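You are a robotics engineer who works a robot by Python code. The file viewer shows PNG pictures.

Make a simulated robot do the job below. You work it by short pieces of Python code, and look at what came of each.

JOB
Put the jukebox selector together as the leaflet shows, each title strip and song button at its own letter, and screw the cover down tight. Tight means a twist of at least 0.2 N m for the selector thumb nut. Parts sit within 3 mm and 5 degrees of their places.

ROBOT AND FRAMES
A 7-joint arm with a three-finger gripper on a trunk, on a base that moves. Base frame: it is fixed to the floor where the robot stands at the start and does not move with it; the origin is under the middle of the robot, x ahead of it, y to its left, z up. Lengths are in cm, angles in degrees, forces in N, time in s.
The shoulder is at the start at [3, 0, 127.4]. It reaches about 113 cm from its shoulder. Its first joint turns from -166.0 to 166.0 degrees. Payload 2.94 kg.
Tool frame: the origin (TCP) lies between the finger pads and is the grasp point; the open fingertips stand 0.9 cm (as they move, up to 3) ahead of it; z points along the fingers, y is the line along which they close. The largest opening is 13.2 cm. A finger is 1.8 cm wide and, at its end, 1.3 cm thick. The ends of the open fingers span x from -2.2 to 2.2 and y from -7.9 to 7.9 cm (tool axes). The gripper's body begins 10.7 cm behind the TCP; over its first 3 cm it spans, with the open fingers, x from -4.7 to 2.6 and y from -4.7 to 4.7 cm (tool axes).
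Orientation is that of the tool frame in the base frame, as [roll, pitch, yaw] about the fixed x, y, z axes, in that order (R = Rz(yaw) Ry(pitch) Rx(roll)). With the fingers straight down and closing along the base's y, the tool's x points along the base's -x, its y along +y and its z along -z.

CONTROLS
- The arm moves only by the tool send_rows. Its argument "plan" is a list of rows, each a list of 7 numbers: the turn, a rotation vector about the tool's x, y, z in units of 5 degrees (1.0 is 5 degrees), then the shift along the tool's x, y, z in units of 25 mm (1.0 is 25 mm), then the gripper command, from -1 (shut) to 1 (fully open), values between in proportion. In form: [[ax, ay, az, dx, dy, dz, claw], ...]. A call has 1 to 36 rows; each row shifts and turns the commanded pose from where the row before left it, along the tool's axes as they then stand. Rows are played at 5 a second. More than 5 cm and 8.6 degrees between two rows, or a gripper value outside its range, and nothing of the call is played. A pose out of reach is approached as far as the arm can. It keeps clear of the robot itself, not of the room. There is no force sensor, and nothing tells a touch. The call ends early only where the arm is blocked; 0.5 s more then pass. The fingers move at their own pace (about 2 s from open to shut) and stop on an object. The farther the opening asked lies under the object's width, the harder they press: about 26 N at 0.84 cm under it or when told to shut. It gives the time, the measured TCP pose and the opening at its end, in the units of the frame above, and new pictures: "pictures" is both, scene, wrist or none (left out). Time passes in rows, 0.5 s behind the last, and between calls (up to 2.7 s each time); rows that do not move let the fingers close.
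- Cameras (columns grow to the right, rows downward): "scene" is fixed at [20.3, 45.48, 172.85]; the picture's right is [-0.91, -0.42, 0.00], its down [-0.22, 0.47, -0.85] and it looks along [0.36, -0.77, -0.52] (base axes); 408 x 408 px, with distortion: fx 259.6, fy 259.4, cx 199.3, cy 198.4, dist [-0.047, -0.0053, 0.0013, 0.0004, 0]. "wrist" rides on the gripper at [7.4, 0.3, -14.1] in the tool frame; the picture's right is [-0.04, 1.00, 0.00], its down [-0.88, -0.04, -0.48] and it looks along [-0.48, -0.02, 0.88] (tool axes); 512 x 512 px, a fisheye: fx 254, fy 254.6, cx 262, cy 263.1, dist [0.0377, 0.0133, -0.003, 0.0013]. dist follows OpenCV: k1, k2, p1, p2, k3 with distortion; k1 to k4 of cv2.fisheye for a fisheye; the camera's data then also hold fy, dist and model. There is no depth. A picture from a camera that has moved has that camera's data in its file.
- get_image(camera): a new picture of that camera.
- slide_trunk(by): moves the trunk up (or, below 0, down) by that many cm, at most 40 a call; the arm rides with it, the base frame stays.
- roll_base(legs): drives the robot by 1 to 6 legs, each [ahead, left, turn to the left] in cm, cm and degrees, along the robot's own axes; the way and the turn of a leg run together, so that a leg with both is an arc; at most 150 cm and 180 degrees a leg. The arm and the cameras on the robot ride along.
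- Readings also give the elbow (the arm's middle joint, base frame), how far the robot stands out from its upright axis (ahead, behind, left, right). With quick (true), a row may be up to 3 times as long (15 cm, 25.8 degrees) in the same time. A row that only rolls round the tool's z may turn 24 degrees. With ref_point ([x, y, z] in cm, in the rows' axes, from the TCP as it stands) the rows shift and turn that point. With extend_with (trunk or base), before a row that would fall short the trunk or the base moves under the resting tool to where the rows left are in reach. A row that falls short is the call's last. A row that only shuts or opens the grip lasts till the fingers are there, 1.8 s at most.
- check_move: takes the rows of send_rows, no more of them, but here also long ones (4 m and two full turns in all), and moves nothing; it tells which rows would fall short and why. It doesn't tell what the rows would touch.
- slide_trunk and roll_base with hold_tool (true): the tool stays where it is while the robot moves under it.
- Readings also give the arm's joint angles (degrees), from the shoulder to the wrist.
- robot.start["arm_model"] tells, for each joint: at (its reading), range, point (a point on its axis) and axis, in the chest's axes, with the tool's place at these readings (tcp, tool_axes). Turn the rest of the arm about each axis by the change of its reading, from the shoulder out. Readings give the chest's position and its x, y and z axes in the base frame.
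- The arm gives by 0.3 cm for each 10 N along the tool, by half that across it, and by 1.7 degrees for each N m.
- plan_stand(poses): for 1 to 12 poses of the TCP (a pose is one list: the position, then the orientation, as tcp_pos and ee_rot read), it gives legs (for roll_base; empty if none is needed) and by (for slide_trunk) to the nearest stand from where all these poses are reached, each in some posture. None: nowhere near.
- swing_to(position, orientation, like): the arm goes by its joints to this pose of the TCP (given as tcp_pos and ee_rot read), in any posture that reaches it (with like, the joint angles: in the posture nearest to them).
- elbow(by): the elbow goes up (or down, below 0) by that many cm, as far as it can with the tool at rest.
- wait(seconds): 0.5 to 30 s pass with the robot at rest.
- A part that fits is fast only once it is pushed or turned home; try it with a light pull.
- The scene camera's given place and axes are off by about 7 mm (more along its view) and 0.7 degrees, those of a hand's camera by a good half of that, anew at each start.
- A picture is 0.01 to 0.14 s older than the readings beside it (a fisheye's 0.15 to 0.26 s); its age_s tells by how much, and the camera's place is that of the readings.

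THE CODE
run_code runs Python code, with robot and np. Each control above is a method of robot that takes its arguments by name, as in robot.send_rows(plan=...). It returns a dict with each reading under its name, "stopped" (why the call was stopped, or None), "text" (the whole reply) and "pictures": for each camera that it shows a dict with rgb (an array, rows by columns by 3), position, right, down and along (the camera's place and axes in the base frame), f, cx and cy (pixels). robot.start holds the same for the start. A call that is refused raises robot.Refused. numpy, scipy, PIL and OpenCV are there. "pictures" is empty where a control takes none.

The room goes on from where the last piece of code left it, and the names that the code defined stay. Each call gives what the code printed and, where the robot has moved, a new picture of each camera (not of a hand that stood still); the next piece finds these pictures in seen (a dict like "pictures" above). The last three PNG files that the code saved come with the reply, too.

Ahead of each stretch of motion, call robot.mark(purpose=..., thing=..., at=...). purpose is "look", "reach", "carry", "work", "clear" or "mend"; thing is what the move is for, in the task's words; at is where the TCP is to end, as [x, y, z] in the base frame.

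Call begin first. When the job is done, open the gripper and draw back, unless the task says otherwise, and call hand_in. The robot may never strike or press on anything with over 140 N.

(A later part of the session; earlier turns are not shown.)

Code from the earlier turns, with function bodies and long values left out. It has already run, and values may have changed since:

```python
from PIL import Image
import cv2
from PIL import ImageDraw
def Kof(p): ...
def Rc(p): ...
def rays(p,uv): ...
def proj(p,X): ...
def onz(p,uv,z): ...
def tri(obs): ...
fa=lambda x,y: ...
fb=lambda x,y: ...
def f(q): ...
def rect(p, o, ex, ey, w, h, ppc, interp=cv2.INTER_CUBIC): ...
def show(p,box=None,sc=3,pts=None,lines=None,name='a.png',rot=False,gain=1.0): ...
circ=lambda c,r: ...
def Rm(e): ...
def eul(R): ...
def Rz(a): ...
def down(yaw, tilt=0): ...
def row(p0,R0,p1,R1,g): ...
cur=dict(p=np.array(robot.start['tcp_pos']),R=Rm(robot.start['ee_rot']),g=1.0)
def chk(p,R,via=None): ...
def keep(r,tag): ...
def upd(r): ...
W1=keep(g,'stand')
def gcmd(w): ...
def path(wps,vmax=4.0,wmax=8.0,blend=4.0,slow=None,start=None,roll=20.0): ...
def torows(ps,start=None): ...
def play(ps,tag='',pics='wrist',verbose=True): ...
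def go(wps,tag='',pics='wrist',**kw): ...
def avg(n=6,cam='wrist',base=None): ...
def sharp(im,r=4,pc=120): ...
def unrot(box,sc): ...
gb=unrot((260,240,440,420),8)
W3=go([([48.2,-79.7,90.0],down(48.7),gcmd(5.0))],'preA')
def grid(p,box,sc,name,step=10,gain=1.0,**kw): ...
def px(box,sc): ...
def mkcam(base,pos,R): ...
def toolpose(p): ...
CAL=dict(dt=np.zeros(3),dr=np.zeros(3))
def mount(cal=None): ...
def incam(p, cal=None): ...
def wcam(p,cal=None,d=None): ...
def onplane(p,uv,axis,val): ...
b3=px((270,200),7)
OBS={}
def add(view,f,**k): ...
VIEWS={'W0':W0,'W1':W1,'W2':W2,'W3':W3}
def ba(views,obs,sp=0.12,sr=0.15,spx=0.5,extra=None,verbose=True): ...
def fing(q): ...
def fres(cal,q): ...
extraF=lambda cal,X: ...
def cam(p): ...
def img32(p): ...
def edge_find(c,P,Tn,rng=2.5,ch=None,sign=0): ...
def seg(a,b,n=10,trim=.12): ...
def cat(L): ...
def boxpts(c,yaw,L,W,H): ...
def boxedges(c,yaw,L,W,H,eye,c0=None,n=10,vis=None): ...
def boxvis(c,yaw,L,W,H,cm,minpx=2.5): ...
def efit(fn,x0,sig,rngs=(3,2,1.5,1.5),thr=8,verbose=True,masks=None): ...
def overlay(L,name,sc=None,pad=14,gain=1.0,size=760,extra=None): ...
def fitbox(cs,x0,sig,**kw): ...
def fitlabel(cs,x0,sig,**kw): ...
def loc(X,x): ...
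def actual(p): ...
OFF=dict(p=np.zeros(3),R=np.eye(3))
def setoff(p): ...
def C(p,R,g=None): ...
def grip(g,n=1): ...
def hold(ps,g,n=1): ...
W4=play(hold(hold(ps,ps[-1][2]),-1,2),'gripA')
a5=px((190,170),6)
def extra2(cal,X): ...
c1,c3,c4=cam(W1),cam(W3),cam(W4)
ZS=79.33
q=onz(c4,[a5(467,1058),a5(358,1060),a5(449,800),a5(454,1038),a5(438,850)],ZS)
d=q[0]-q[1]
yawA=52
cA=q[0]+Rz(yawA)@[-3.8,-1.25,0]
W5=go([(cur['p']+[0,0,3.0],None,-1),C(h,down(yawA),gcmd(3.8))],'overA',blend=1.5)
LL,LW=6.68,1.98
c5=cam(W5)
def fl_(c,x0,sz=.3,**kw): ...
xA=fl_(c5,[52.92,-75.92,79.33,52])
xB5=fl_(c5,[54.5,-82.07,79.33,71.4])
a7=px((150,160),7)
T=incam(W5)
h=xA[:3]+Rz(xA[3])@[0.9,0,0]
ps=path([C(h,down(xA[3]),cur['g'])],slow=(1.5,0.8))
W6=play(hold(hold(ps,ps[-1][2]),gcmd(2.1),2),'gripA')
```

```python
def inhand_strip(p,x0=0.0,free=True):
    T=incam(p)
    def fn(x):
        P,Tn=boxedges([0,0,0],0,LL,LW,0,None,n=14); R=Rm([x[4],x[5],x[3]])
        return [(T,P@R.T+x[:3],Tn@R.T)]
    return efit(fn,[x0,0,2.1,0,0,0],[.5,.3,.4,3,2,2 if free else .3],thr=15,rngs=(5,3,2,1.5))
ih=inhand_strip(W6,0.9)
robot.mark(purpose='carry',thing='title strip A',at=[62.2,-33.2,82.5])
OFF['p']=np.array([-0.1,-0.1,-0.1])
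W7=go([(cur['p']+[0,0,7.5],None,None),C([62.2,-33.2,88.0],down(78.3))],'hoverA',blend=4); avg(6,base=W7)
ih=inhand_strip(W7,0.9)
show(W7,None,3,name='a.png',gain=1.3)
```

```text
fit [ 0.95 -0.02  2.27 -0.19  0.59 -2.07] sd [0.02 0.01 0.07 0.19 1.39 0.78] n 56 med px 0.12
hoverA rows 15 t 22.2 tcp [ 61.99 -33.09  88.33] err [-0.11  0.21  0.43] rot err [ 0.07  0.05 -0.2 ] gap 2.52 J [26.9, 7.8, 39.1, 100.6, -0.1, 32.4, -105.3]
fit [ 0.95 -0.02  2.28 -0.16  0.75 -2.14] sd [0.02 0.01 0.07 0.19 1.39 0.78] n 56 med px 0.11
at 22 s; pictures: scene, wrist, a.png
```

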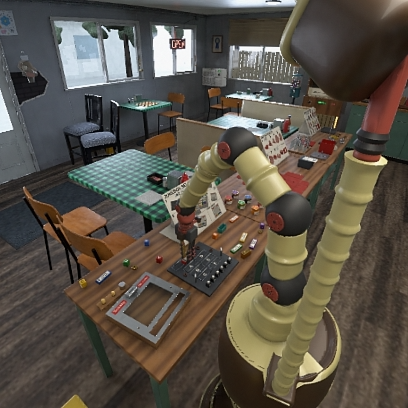

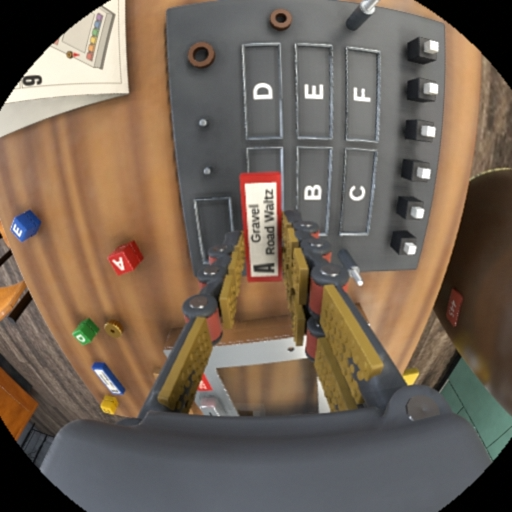

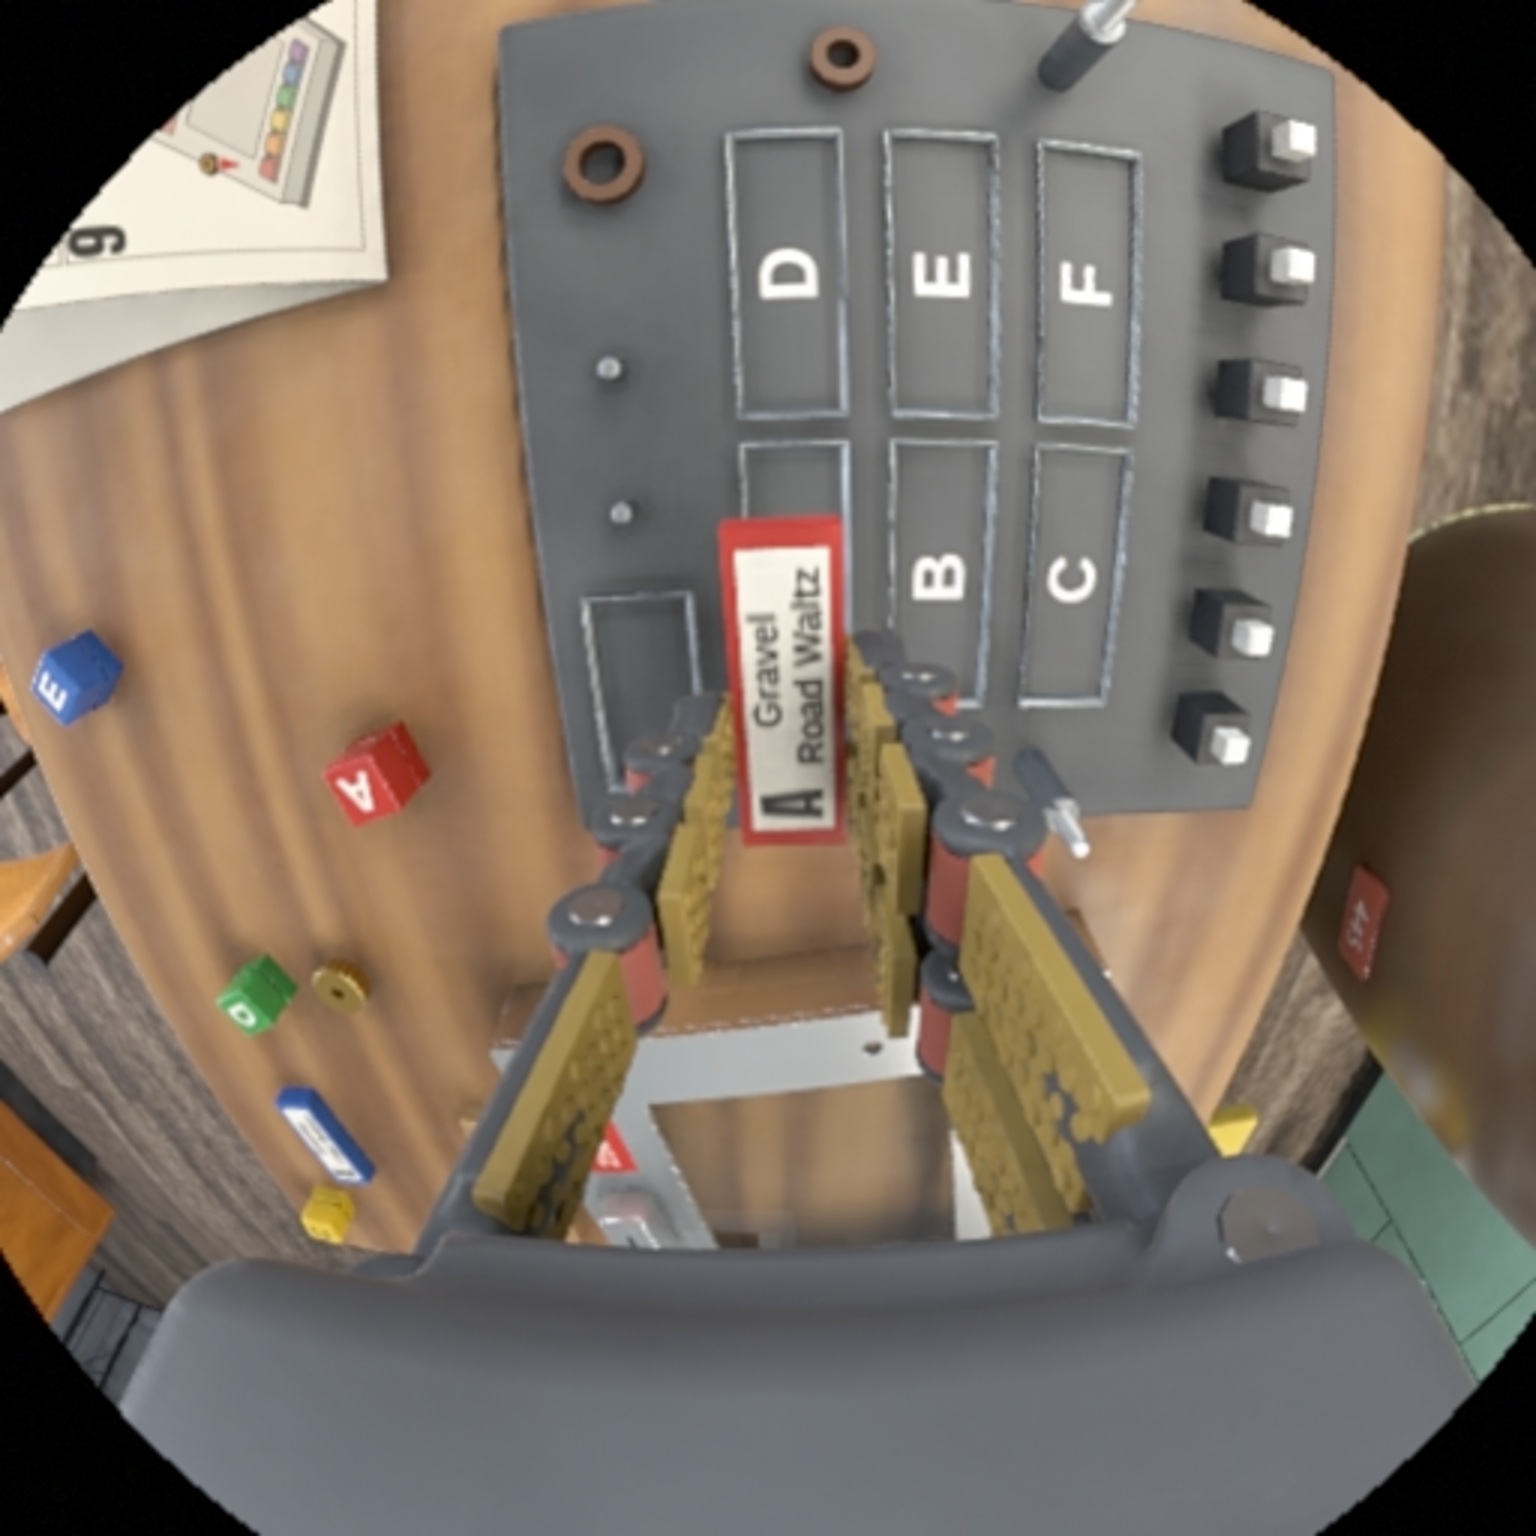

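```python
c7=cam(W7)
grid(W7,(160,0,340,185),9,'a.png',gain=1.4); grid(W7,(310,0,460,295),6,'b.png',gain=1.4)
grid(W1,(310,335,440,410),12,'c.png',gain=1.4)
```

```text
at 22 s; pictures: a.png, b.png, c.png
```

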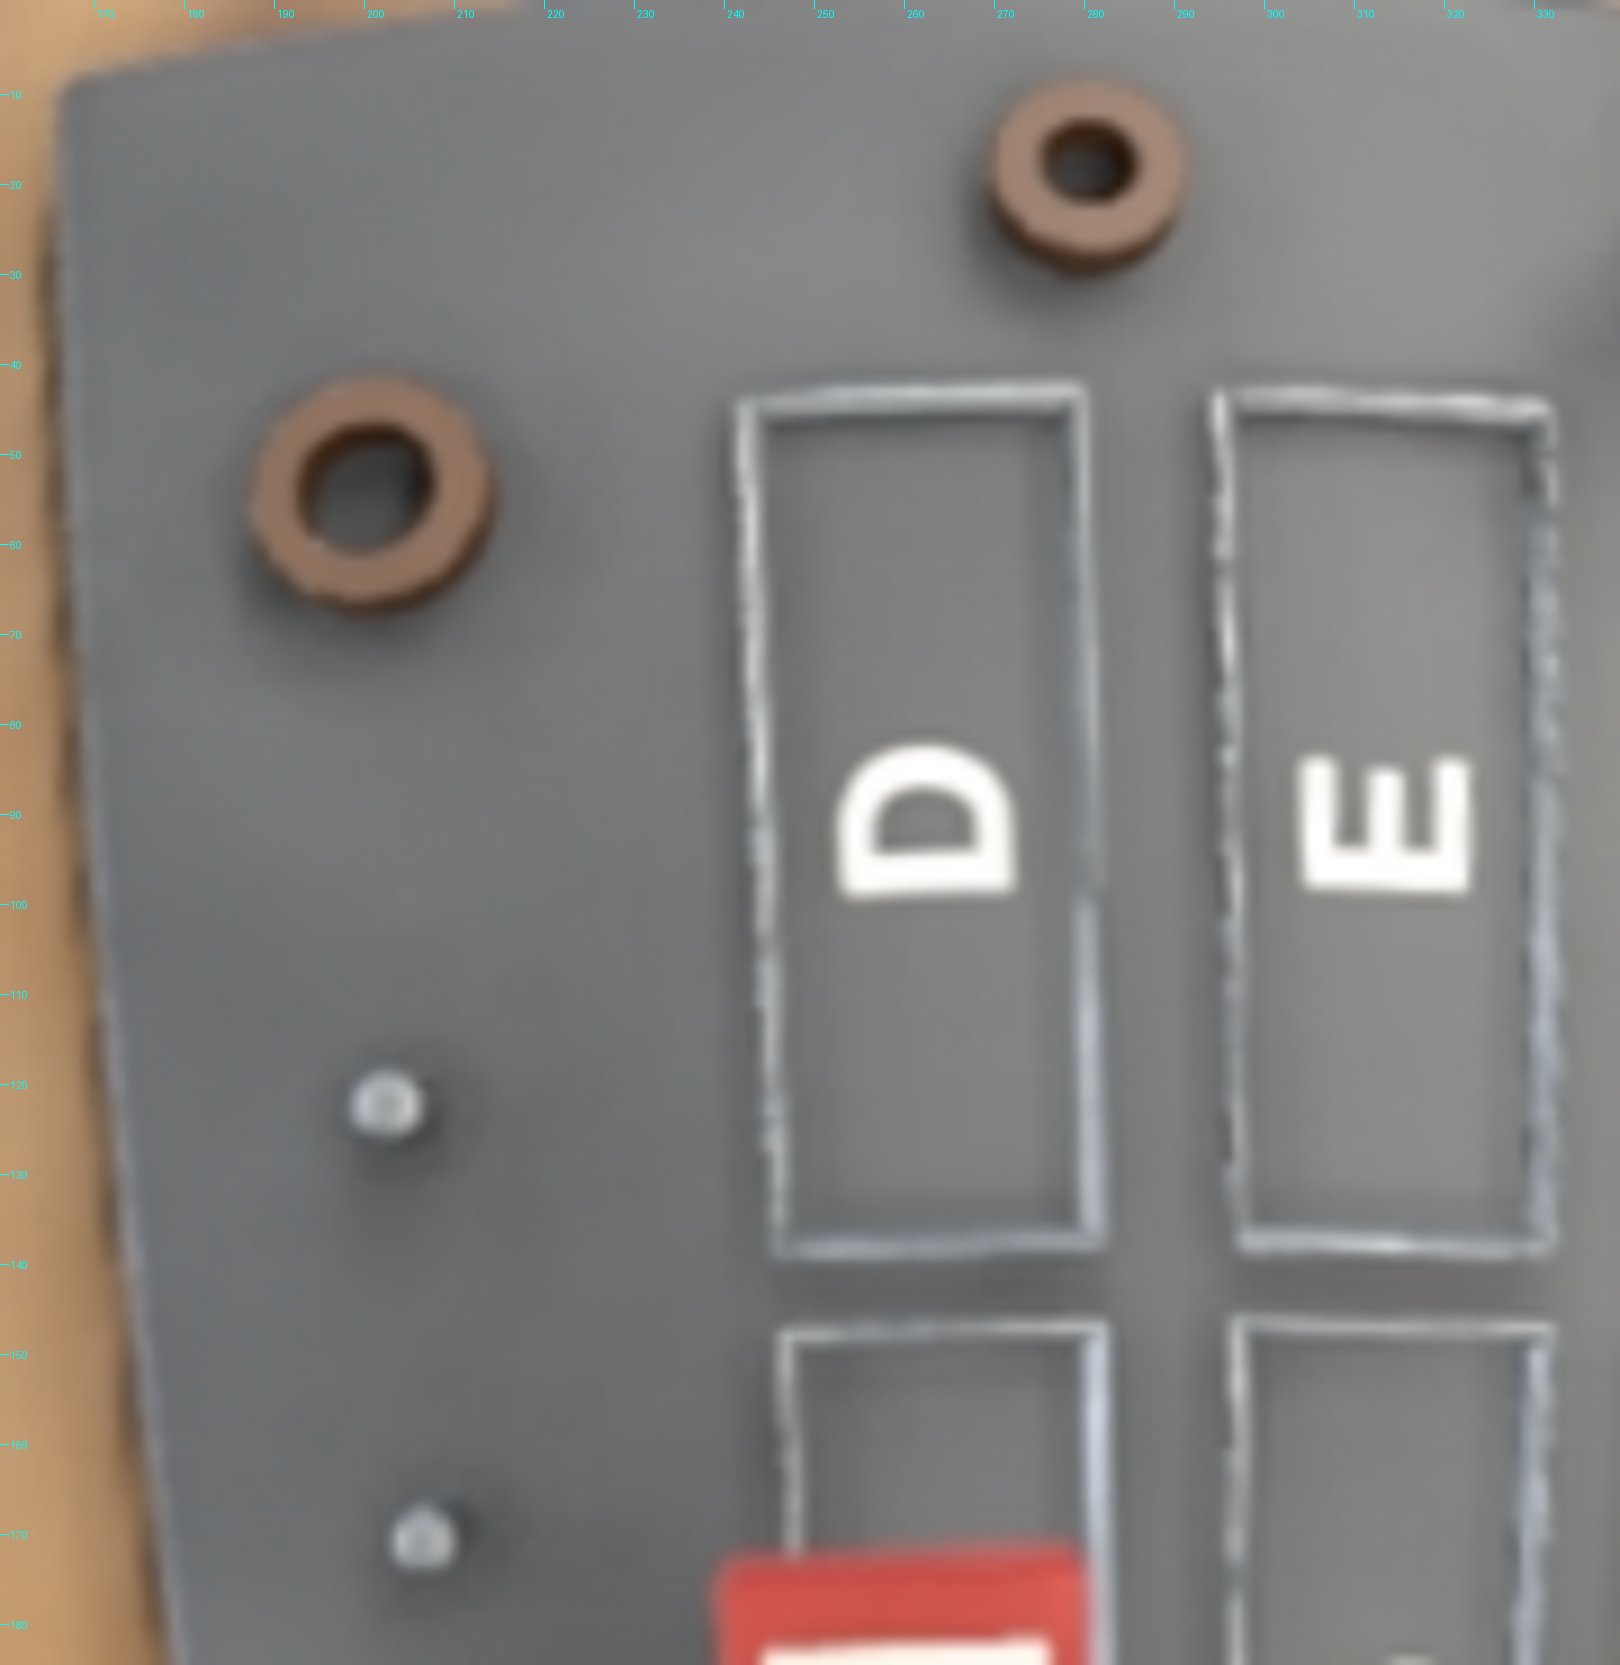

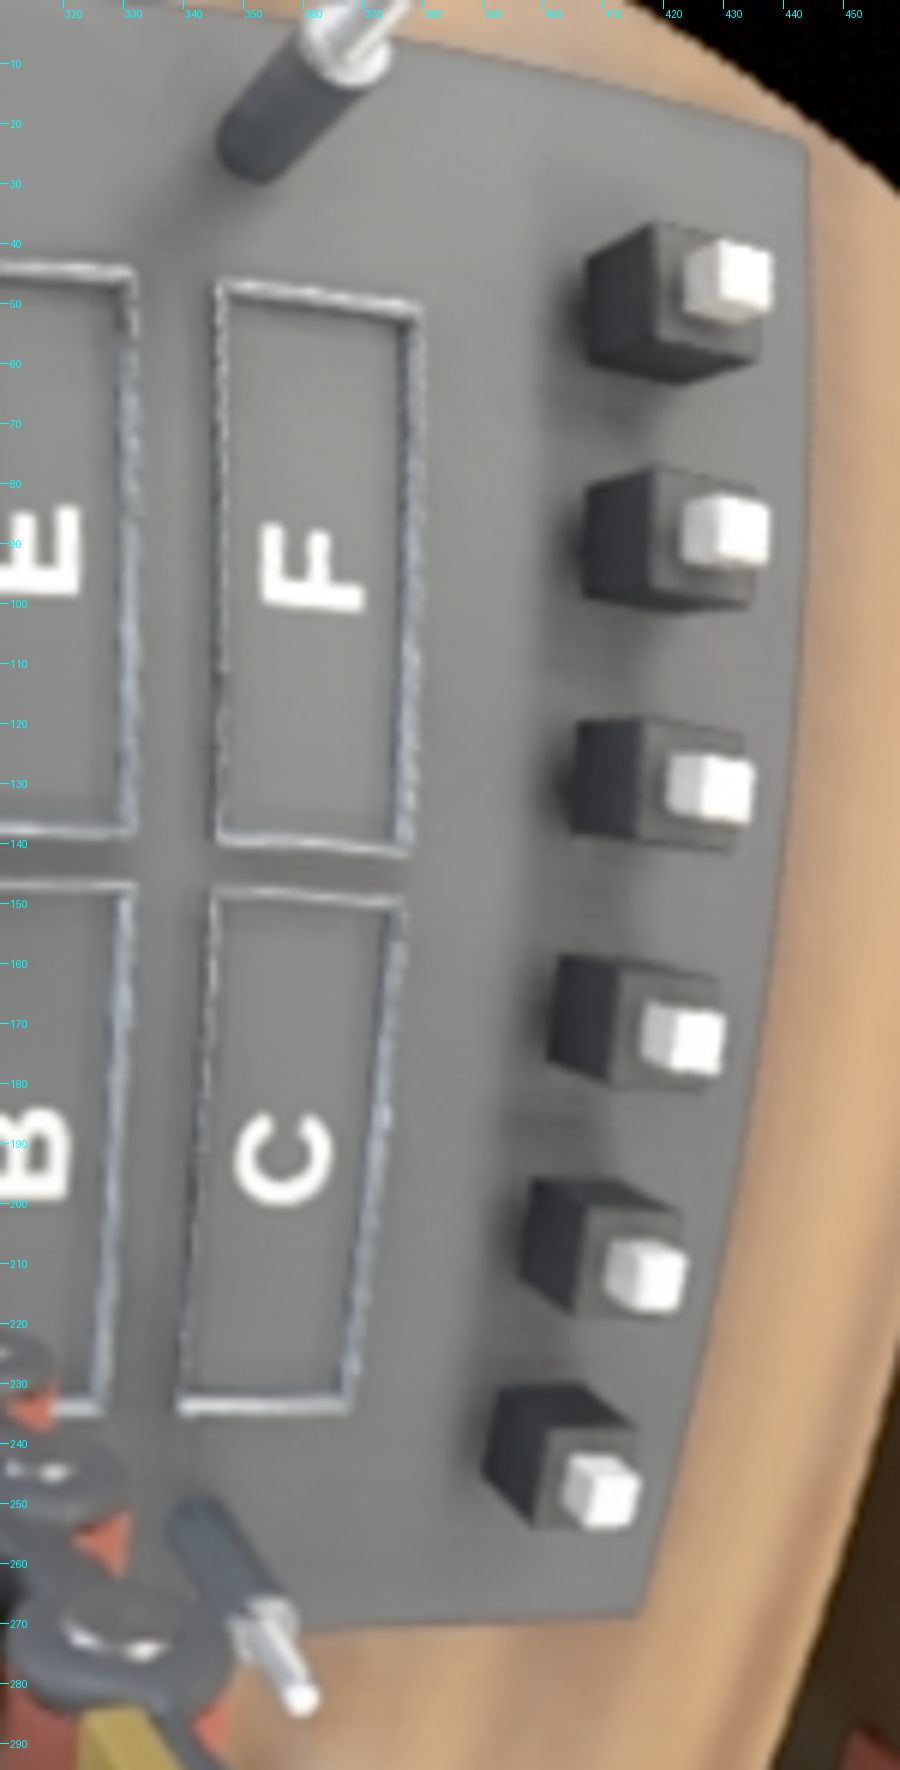

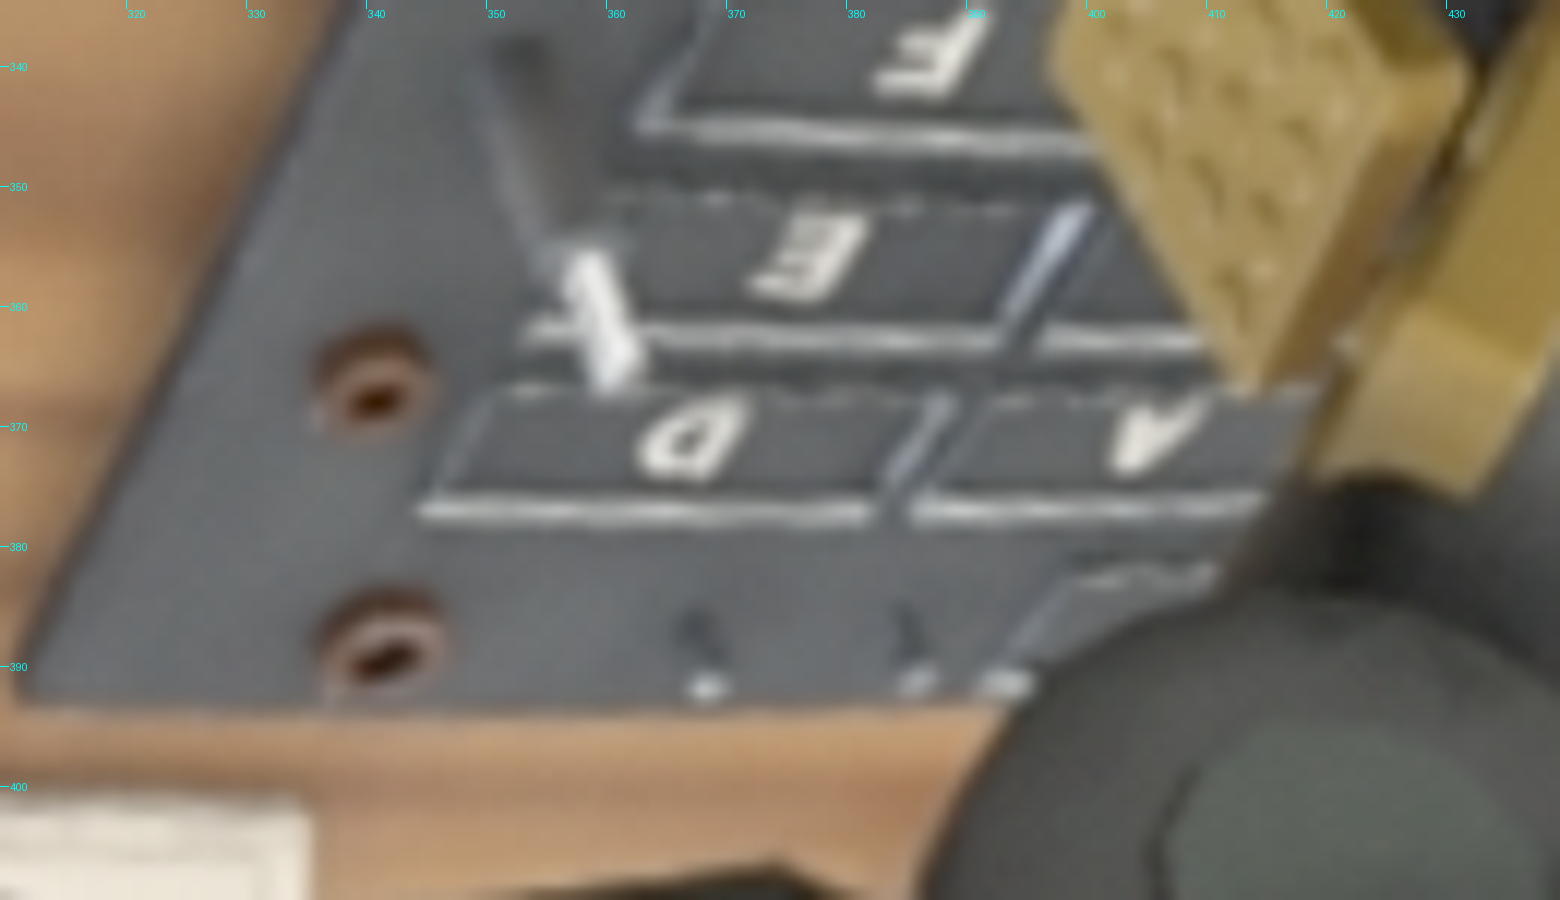

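```python
VIEWS['W7']=W7; VIEWS['W5']=W5; VIEWS['W6']=W6
a8=px((160,0),9); b8=px((310,0),6); c8=px((310,335),12); u7=px((0,0),3)
add('W7',a8,pFR=(58,85),sockC=(368,486),sockR=(1090,160),pinR=(386,1104),pinL=(423,1540),lD=(927,821),lE=(1386,825))
add('W7',b8,pNR=(808,143),pNL=(641,1616),lF=(312,567),lC=(284,1160),stF=(747,278),stE=(741,531),stD=(727,792),stC=(698,1045),stB=(660,1281),stA=(611,1498),tipL=(301,1698),shR=(346,42))
add('W7',u7,lB=(938,576),lBL=(388,279))
add('W1',c8,sockC=(384,660),sockR=(374,399),pinR=(706,688),pinL=(918,682),lD=(692,438),lE=(810,257),lF=(940,50),pFR=(17,700),tipR=(620,372),shR=(578,257))
add('W1',gb,stF=(452,757))
add('W0',fb,stF=(954,352),stE=(1038,358),stD=(1114,367),stC=(1188,372),stB=(1262,376),stA=(1332,381),tipL=(1325,500),tipR=(888,480),pNL=(1406,288),lD=(975,504),lE=(997,453),lF=(1018,397),lC=(1190,407),lB=(1163,462),sockR=(864,479))
add('W3',b3,stF=(1100,1155),stE=(1113,1228),stD=(1122,1293))
for v in ('W5','W6'):
    c=cam(VIEWS[v])
    for n,x0 in (('B',[54.6,-82.07,79.3,71.4]),('F',[37.9,-64.4,79.33,87.8])):
        x=fl_(c,x0); t=boxpts(x[:3],x[3],x[4],x[5],0)[0]
        for nm,uv in zip(('NL','NR','FR','FL'),proj(c,t)): OBS[n+'_'+nm][v]=tuple(uv)
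def extra3(cal,X):
    z=np.array([X[n][2] for n in ('lD','lE','lF','lC','lB','pFR','pNR','pNL')]); s=np.array([X['st'+k][2] for k in 'ABCDEF'])
    return np.r_[extra2(cal,X),(z-z.mean())/0.04,(s-s.mean())/0.04,(X['tipL'][2]-X['tipR'][2])/.05]
for v in VIEWS: VIEWS[v].pop('d',None)
cal,D,PT=ba(VIEWS,OBS,extra=extra3,spx=0.6)
CAL.update(cal)
for v in VIEWS: VIEWS[v]['d']=D[v]
c1,c3,c4,c7=cam(W1),cam(W3),cam(W4),cam(W7)
d=PT['pFR']-PT['pNR']; d2=PT['pNL']-PT['pNR']; print(np.degrees(np.arctan2(d[1],d[0])),np.degrees(np.arctan2(d2[1],d2[0]))-90,np.linalg.norm(d),np.linalg.norm(d2))
```

```text
fit [ 54.68 -82.07  79.2   71.34   6.68   1.96] sd [0.01 0.01 0.04 0.22 0.   0.01] n 56 med px 0.04
fit [ 38.1  -64.4   79.37  87.81   6.68   1.98] sd [0.03 0.04 0.06 0.31 0.   0.01] n 56 med px 0.05
fit [ 54.43 -82.15  79.34  71.44   6.68   1.96] sd [0.01 0.01 0.03 0.18 0.   0.01] n 56 med px 0.06
fit [ 37.81 -64.43  79.41  87.84   6.68   1.97] sd [0.03 0.04 0.04 0.3  0.   0.01] n 56 med px 0.04
cal {'dt': array([-0.21, -0.05,  0.52]), 'dr': array([ 0.24, -0.11, -0.12])} sd [0.06 0.03 0.12 0.09 0.11 0.08] cost 54.93780341797579
W0 [-0.07  0.03 -0.    0.06  0.05  0.03]
W1 [ 0.08 -0.02  0.1  -0.16  0.01 -0.1 ]
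W2 [ 0.04 -0.12 -0.06 -0.13 -0.02  0.02]
W3 [ 0.03  0.02 -0.12  0.03 -0.06 -0.06]
W4 [ 0.    0.05  0.09  0.02  0.03 -0.01]
W7 [-0.02  0.04 -0.01 -0.01  0.03  0.02]
W5 [-0.17 -0.03  0.04 -0.01  0.03  0.07]
W6 [ 0.07  0.04 -0.04 -0.   -0.02  0.05]
A_FR [ 46.61 -82.72  79.36] {'W3': [0.3, -0.1], 'W1': [-0.4, 0.9]}
A_NR [ 45.11 -81.41  79.36] {'W3': [0.3, 0.5], 'W1': [-1.9, 0.2]}
A_FL [ 50.88 -77.63  79.39] {'W3': [-0.2, -0.5], 'W1': [1.1, 0.1]}
A_NL [ 49.32 -76.34  79.4 ] {'W3': [-0.3, -0.1], 'W1': [0.6, -0.6]}
B_FR [ 54.36 -85.55  79.39] {'W3': [-0.1, -0.4], 'W1': [0.4, -0.4], 'W4': [-0.1, 0.2], 'W5': [-0.1, -0.0], 'W6': [0.0, 0.1]}
B_NR [ 52.51 -84.93  79.37] {'W3': [-0.0, -0.0], 'W1': [-1.2, -0.2], 'W4': [0.1, 0.2], 'W5': [-0.0, -0.0], 'W6': [0.0, 0.1]}
F_FR [ 38.75 -67.81  79.39] {'W3': [-0.3, 1.5], 'W1': [0.1, -0.6], 'W4': [-0.1, -0.1], 'W5': [0.1, -0.2], 'W6': [-0.0, -0.2]}
F_NR [ 36.77 -67.69  79.37] {'W3': [-0.3, -0.2], 'W1': [0.1, 0.4], 'W4': [0.3, -0.2], 'W5': [0.1, 0.1], 'W6': [0.0, 0.1]}
F_FL [ 39.   -61.12  79.39] {'W3': [-0.3, 1.1], 'W1': [-0.2, -0.5], 'W4': [0.0, -0.3], 'W5': [0.1, -0.1], 'W6': [-0.0, 0.0]}
F_NL [ 37.02 -61.03  79.37] {'W3': [0.3, -0.2], 'W1': [0.0, 0.3], 'W4': [-0.0, 0.3], 'W5': [-0.0, -0.1], 'W6': [-0.0, -0.0]}
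D_FR [ 44.98 -60.48  79.39] {'W3': [-0.0, 0.0], 'W1': [0.1, -0.3], 'W4': [-0.2, -0.0]}
D_NR [ 43.08 -59.87  79.39] {'W3': [-0.0, -0.4], 'W1': [0.2, 0.1], 'W4': [-0.1, 0.0]}
D_NL [ 45.29 -53.6   79.38] {'W3': [0.2, -0.4], 'W1': [0.2, 0.5]}
hR [ 38.33 -56.37  81.24] {'W3': [-0.0, -0.1], 'W1': [0.0, -0.1], 'W0': [-0.1, 0.1], 'W4': [-0.0, 0.1]}
hL [ 40.1  -52.71  81.22] {'W3': [0.0, 0.0], 'W1': [0.2, 0.2], 'W0': [-0.2, -0.2], 'W4': [-0.0, -0.1]}
btnB [ 58.89 -61.08  80.85] {'W3': [0.0, -0.0], 'W1': [-0.1, -0.2], 'W0': [0.1, 0.3]}
pFR [ 65.28 -53.51  79.27] {'W3': [-0.1, 1.3], 'W1': [0.1, 0.7], 'W0': [-0.3, 0.2], 'W7': [0.4, -0.2]}
pNR [ 40.96 -48.43  79.27] {'W3': [-0.2, -0.3], 'W1': [1.7, 1.1], 'W0': [-0.4, -0.2], 'W7': [0.5, -0.5]}
sockC [ 63.41 -47.98  80.06] {'W3': [-0.1, 0.2], 'W1': [-0.2, -0.4], 'W0': [-0.1, 0.7], 'W7': [0.1, 0.1]}
lBR [ 61.69 -88.57  78.89] {'W1': [-0.1, 0.6], 'W0': [-0.1, -0.6], 'W2': [0.1, 0.2], 'W3': [0.3, -0.2]}
nutR [ 64.74 -83.74  81.84] {'W1': [-0.1, 0.0], 'W0': [0.1, 0.1], 'W2': [0.0, -0.1], 'W3': [-0.1, -0.0]}
nutL [ 66.02 -78.03  81.84] {'W1': [0.0, -0.0], 'W0': [0.2, -0.0], 'W2': [-0.1, 0.0]}
lBL [ 70.95 -47.69  78.5 ] {'W1': [0.1, 0.1], 'W0': [0.3, 0.0], 'W2': [-0.3, -0.1], 'W3': [0.8, -0.1], 'W7': [-0.3, 0.0]}
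B_NL [ 54.63 -78.63  79.38] {'W4': [0.1, -0.0], 'W1': [-0.2, -0.0], 'W5': [0.1, 0.1], 'W6': [-0.1, 0.1]}
B_FL [ 56.46 -79.25  79.4 ] {'W4': [-0.2, -0.4], 'W1': [1.3, -0.0], 'W5': [0.1, 0.0], 'W6': [-0.0, -0.0]}
C_FR [ 45.19 -70.65  79.39] {'W4': [-0.2, 0.1], 'W1': [0.0, -0.5]}
C_NR [ 43.27 -70.63  79.36] {'W4': [0.3, -0.1], 'W1': [-0.2, 0.9]}
C_NL [ 43.21 -63.99  79.36] {'W4': [0.4, 0.2], 'W1': [-0.4, 0.4]}
C_FL [ 45.15 -64.01  79.39] {'W4': [-0.2, 0.3], 'W1': [-0.1, -0.8]}
sockR [ 56.56 -49.31  80.06] {'W7': [0.1, 0.1], 'W1': [-0.2, -0.3], 'W0': [-0.1, 0.7]}
pinR [ 64.69 -42.31  80.62] {'W7': [-0.1, -0.1], 'W1': [0.3, -0.2]}
pinL [ 65.5  -38.38  80.69] {'W7': [0.0, 0.0], 'W1': [-0.1, 0.0]}
lD [ 59.44 -43.62  79.32] {'W7': [-0.0, 0.2], 'W1': [-0.5, -0.1], 'W0': [-0.1, -0.6]}
lE [ 55.34 -42.73  79.33] {'W7': [-0.1, 0.2], 'W1': [-0.4, -0.3], 'W0': [-0.2, -0.6]}
pNL [ 46.37 -23.21  79.31] {'W7': [-0.0, -0.3], 'W0': [0.6, 0.3]}
lF [ 51.22 -41.89  79.33] {'W7': [-0.1, 0.4], 'W1': [-0.9, -0.2], 'W0': [-0.0, -0.7]}
lC [ 53.03 -33.2   79.31] {'W7': [-0.1, -0.0], 'W0': [0.0, -0.3]}
stF [ 45.15 -45.28  82.27] {'W7': [-0.2, -0.4], 'W1': [0.5, -0.3], 'W0': [0.4, -0.0], 'W3': [-0.0, -0.0]}
stE [ 45.91 -41.75  82.26] {'W7': [0.1, 0.1], 'W0': [-0.2, 0.4], 'W3': [-0.1, -0.1]}
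stD [ 46.67 -38.21  82.27] {'W7': [-0.2, -0.1], 'W0': [0.3, -0.0], 'W3': [0.2, -0.2]}
stC [ 47.4  -34.71  82.26] {'W7': [-0.0, -0.2], 'W0': [0.4, 0.0]}
stB [ 48.11 -31.23  82.26] {'W7': [0.0, 0.0], 'W0': [-0.1, 0.1]}
stA [ 48.91 -27.73  82.26] {'W7': [0.1, 0.2], 'W0': [-0.5, 0.0]}
tipL [ 55.09 -27.15  84.57] {'W7': [0.0, -0.2], 'W0': [0.4, 0.4]}
shR [ 50.61 -48.27  82.8 ] {'W7': [0.1, 0.1], 'W1': [-0.2, 0.1]}
lB [ 57.18 -34.14  79.31] {'W7': [0.0, 0.2], 'W0': [-0.5, -0.2]}
tipR [ 50.69 -48.22  84.58] {'W1': [-0.2, 0.1], 'W0': [0.3, -0.2]}
-11.79620760633029 -12.113948204295454 24.845371156986907 25.80045058352086
at 22 s; pictures: none, as the robot has not moved
```

```python
ZS=79.36; ZT=78.16
o=(PT['pFR']+PT['pNL'])/2; PL=np.r_[o[:2],79.3,-12.1]   # plate pose: x,y,z,yaw ; local a (away), b (left), h
def L2W(P,pl=None):
    pl=PL if pl is None else pl
    return np.asarray(P,float)@Rz(pl[3]).T+pl[:3]
print(PL)
for n in ['pFR','pNR','pNL','sockC','sockR','pinR','pinL','lD','lE','lF','lB','lC']+['st'+k for k in 'ABCDEF']+['tipL','tipR','shR']: print(n,loc(PT[n],PL))
def prect(c,a1,b1,w,h,ppc,z=0,pl=None):
    pl=PL if pl is None else pl; R=Rz(pl[3])
    return rect(c,L2W([a1,b1,z],pl),-R[:,1],-R[:,0],w,h,ppc)
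def pgrid(im,a1,b1,ppc,step=1,gain=1.0):
    if gain!=1: im=np.clip(255*(im/255.)**(1/gain),0,255).astype(np.uint8)
    im=Image.fromarray(im); d=ImageDraw.Draw(im)
    for b in np.arange(np.floor(b1),b1-im.size[0]/ppc,-step):
        X=(b1-b)*ppc; d.line([(X,0),(X,8)],fill='cyan'); d.text((X+2,8),'%g'%b,fill='cyan')
    for a in np.arange(np.floor(a1),a1-im.size[1]/ppc,-step):
        Y=(a1-a)*ppc; d.line([(0,Y),(8,Y)],fill='cyan'); d.text((10,Y-5),'%g'%a,fill='cyan')
    return im
pgrid(prect(c7,14,14,28,28,55,0.3),14,14,55,gain=1.3).save('a.png')
pgrid(prect(c1,14,6,20,22,55,0.0),14,6,55,gain=1.3).save('b.png')
```

```text
[ 55.82 -38.36  79.3  -12.1 ]
pFR [ 12.42 -12.83  -0.03]
pNR [-12.43 -12.97  -0.03]
pNL [-12.42  12.83   0.01]
sockC [ 9.44 -7.82  0.76]
sockR [  3.02 -10.55   0.76]
pinR [ 9.5  -2.    1.32]
pinL [9.47 2.01 1.39]
lD [ 4.64 -4.39  0.02]
lE [ 0.44 -4.37  0.03]
lF [-3.76 -4.42  0.03]
lB [0.44 4.41 0.01]
lC [-3.81  4.46  0.01]
stA [-8.99  8.94  2.96]
stB [-9.03  5.36  2.96]
stC [-9.    1.8   2.96]
stD [-8.98 -1.78  2.97]
stE [-8.98 -5.39  2.96]
stF [-8.98 -9.01  2.97]
tipL [-3.07 10.81  5.27]
tipR [ -2.95 -10.71   5.28]
shR [ -3.02 -10.78   3.5 ]
at 22 s; pictures: a.png, b.png
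```

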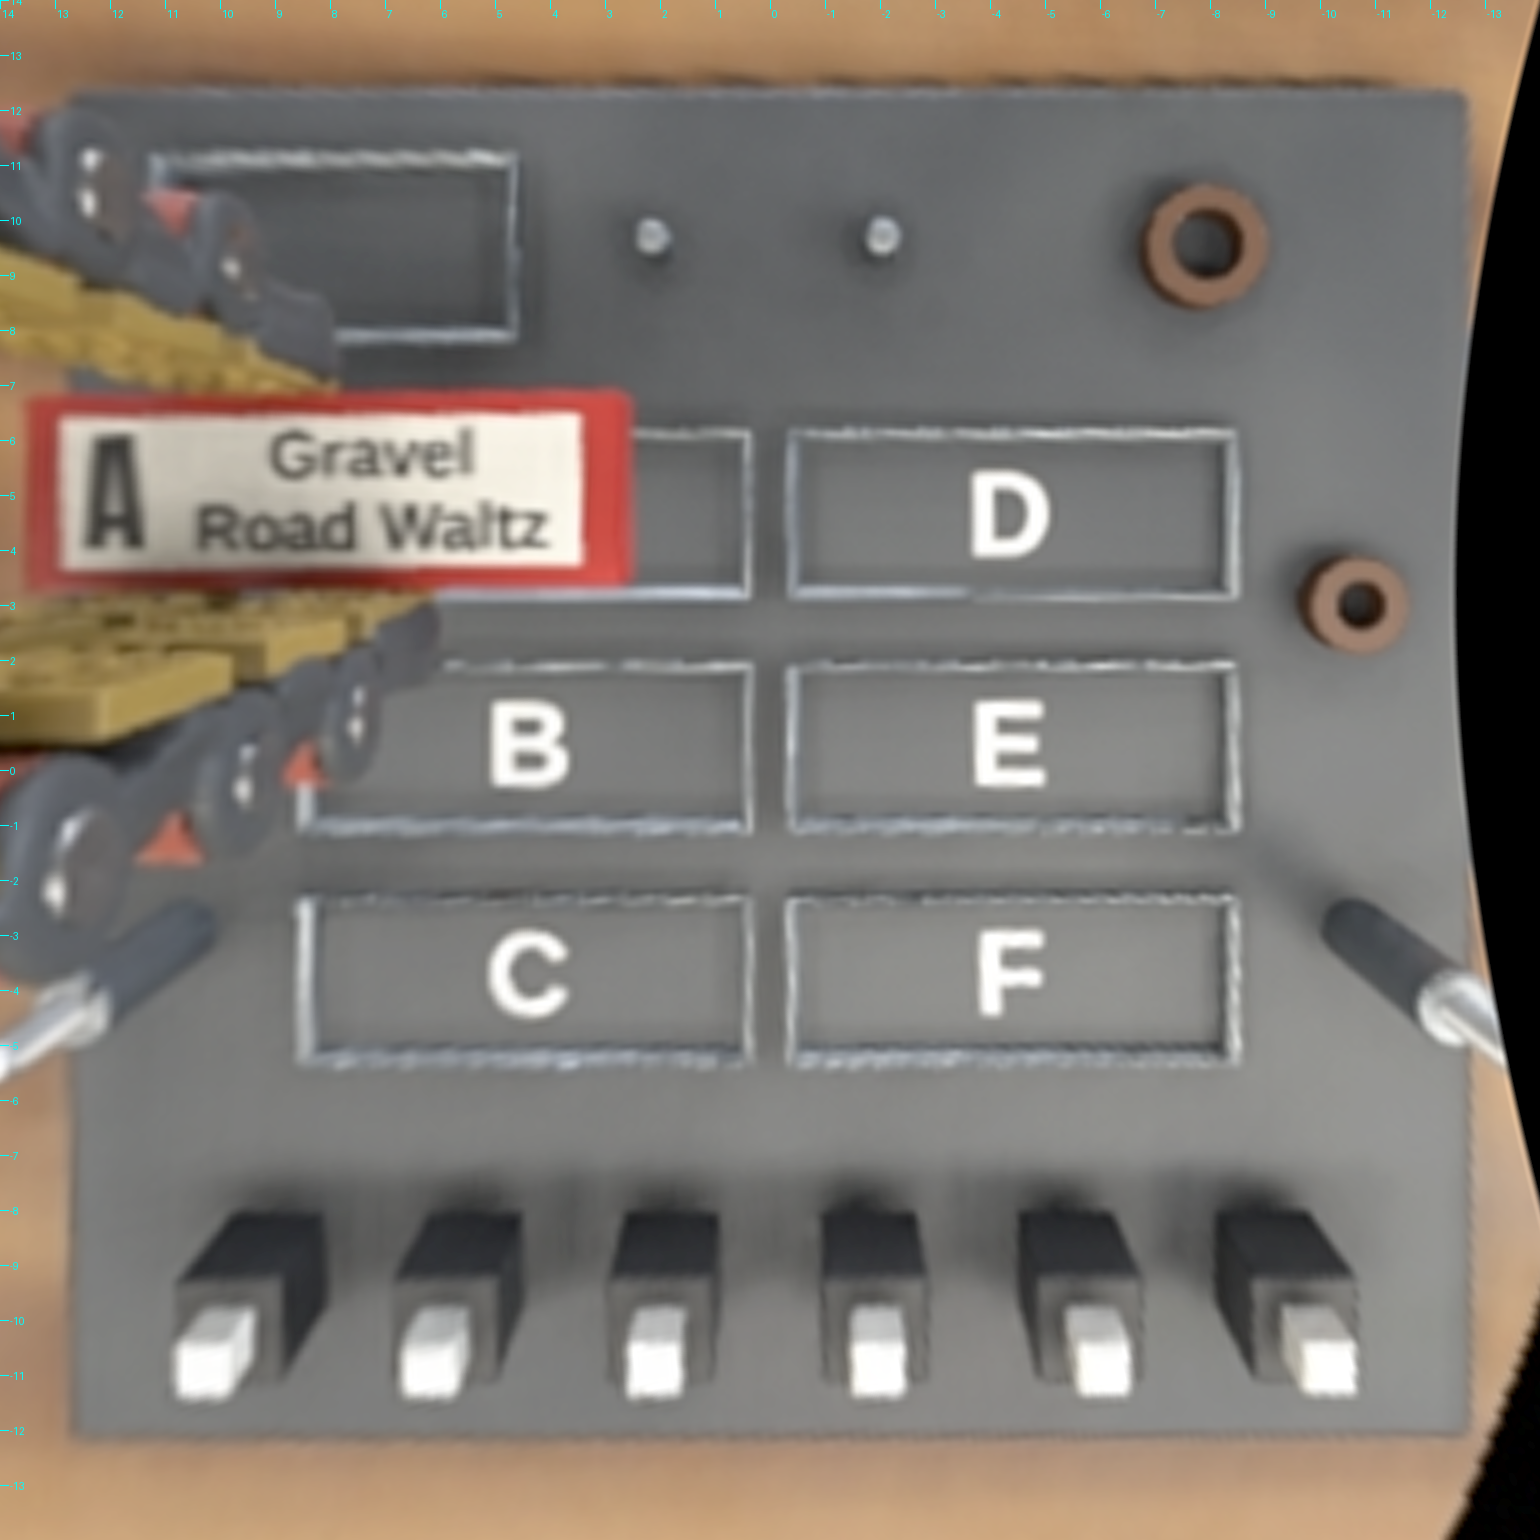

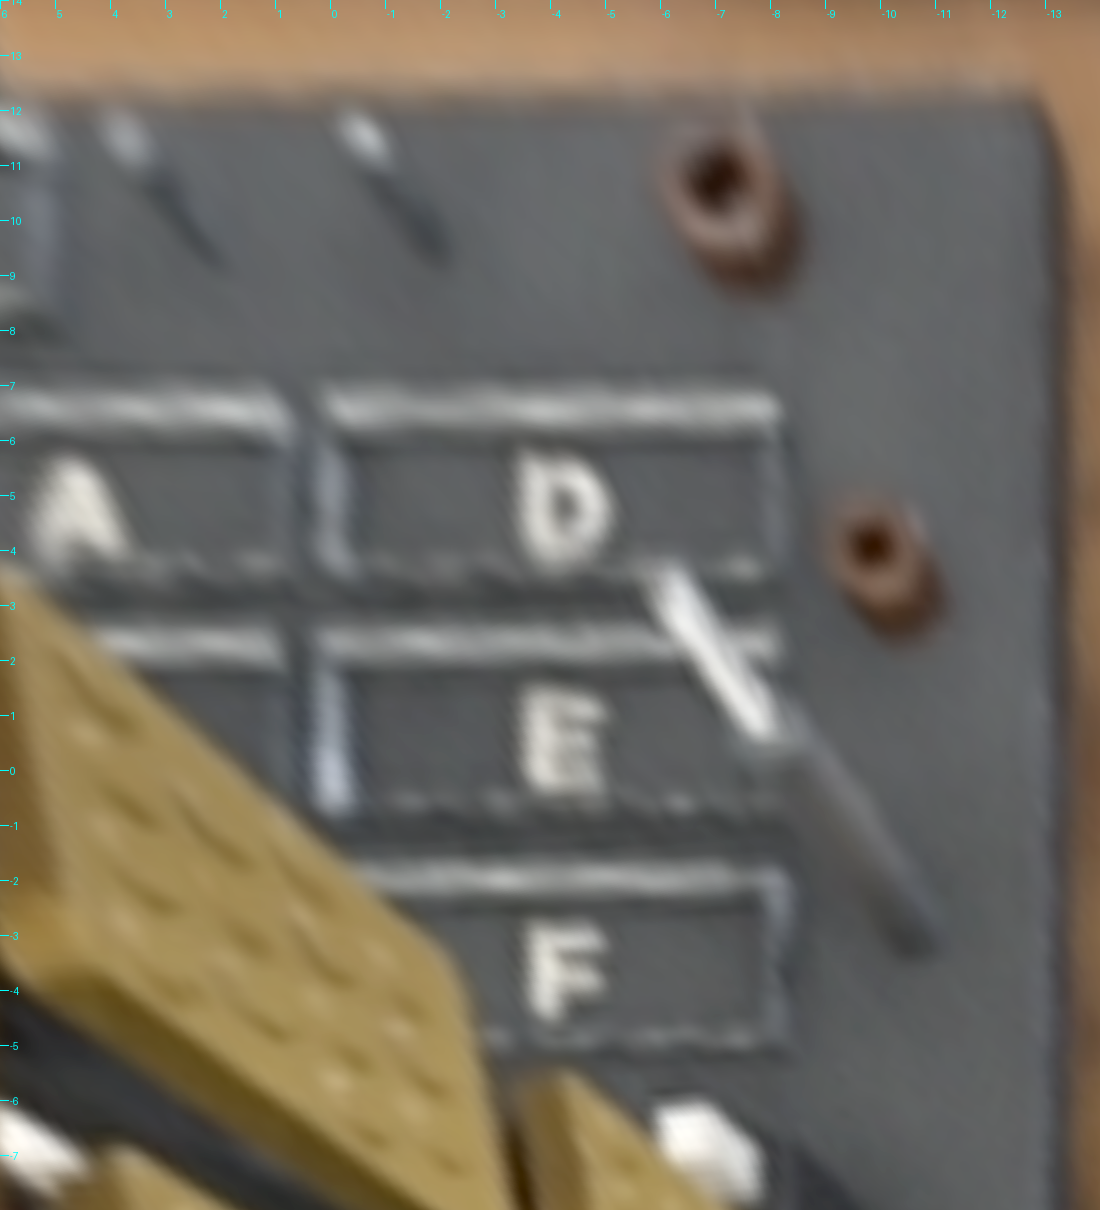

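```python
def circle(c,r,n=24):
    t=np.linspace(0,2*np.pi,n,endpoint=False)
    return np.asarray(c,float)+r*np.c_[np.cos(t),np.sin(t),0*t],np.c_[-np.sin(t),np.cos(t),0*t]
def hullmask(T,pts,m,pad=2):
    uv=proj(T,pts); cv2.fillConvexPoly(m,cv2.convexHull(uv.astype(np.float32)).round().astype(np.int32),1)
def bx(x0,x1,y0,y1,z0,z1): return np.array([[x,y,z] for x in np.linspace(x0,x1,3) for y in (y0,y1) for z in np.linspace(z0,z1,3)])
def gmask(p,held=None):
    T=incam(p); m=np.zeros((512,512),np.uint8); g=p['gap']/2; dz=-(7-np.sqrt(max(49-(g-1.6)**2,1)))
    for s,xs in ((1,(-2.25,2.25)),(-1,(-.95,.95))):
        hullmask(T,bx(*xs,s*g,s*(g+1.4),dz+0.3,dz+3.05),m); hullmask(T,bx(*xs,s*g,s*(g+2.4),dz-6.5,dz+0.9),m)
        hullmask(T,np.r_[bx(*xs,s*(g+.3),s*(g+2.4),dz-6,dz-4.5),bx(*xs,s*1.8,s*4.3,-11,-10.5)],m)
    m[408:]=1; cv2.circle(m,(420,415),34,1,-1)
    if held is not None: hullmask(T,held,m)
    yy,xx=np.mgrid[:512,:512]; m[(np.hypot(xx-262,yy-263)>283)|(yy<4)|(xx<4)|(xx>507)]=1
    return cv2.dilate(m,np.ones((5,5),np.uint8)).astype(bool)
# radii of sockets
for nm,c0,r0 in (('sockC',[9.45,-7.8,.77],(.62,1.1)),('sockR',[3.0,-10.55,.77],(.43,.9))):
    def fn(x):
        P,Tn=cat([circle(x[:3],x[3]),circle(x[:3],x[4])]); return [(c7,L2W(P),Tn@Rz(PL[3]).T)]
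    efit(fn,list(c0)+list(r0),[.2,.2,.02,.1,.1],rngs=(2,1.5,1.5))
def fn(x):
    P,Tn=boxedges([x[0],x[1],0],x[2],x[3],x[4],0,None,n=30); return [(c7,L2W(P),Tn@Rz(PL[3]).T)]
c7['mask']=gmask(W7,bx(-2.9,4.8,-1.3,1.3,2.1,3.4))
efit(fn,[0,0,0,25,25.9],[.2,.2,.5,.3,.3]); overlay(efit.last,'a.png',size=1400)
T=incam(W7)
for tilt in (0.01,2):
    def fn(x):
        P,Tn=boxedges([0,0,0],0,LL,x[6],0,None,n=14); R=Rm([x[4],x[5],x[3]]); return [(T,P@R.T+x[:3],Tn@R.T)]
    efit(fn,[.9,0,2.1,0,0,0,1.96],[.5,.3,.4,3,tilt,tilt,0.005],thr=15,rngs=(3,2,1.5))
m=c7['mask']; im=W7['rgb'].copy(); im[m]=im[m]//2+np.array([0,0,100],np.uint8); Image.fromarray(im).resize((1024,1024)).save('b.png')
```

```text
fit [ 9.46 -7.81  0.77  0.64  1.05] sd [0.01 0.01 0.02 0.01 0.01] n 48 med px 0.11
fit [  3.03 -10.53   0.77   0.43   0.82] sd [0.01 0.01 0.02 0.01 0.01] n 48 med px 0.12
fit [ 0.03 -0.    0.02 24.94 25.9 ] sd [0.01 0.12 0.06 0.01 0.24] n 67 med px 0.1
fit [ 0.99 -0.02  2.06 -0.17  0.   -0.    1.96] sd [0.01 0.01 0.03 0.18 0.01 0.01 0.  ] n 56 med px 0.11
fit [ 0.97 -0.02  2.15 -0.16  0.75 -0.94  1.96] sd [0.02 0.01 0.08 0.19 1.36 0.79 0.  ] n 56 med px 0.12
at 22 s; pictures: a.png, b.png
```

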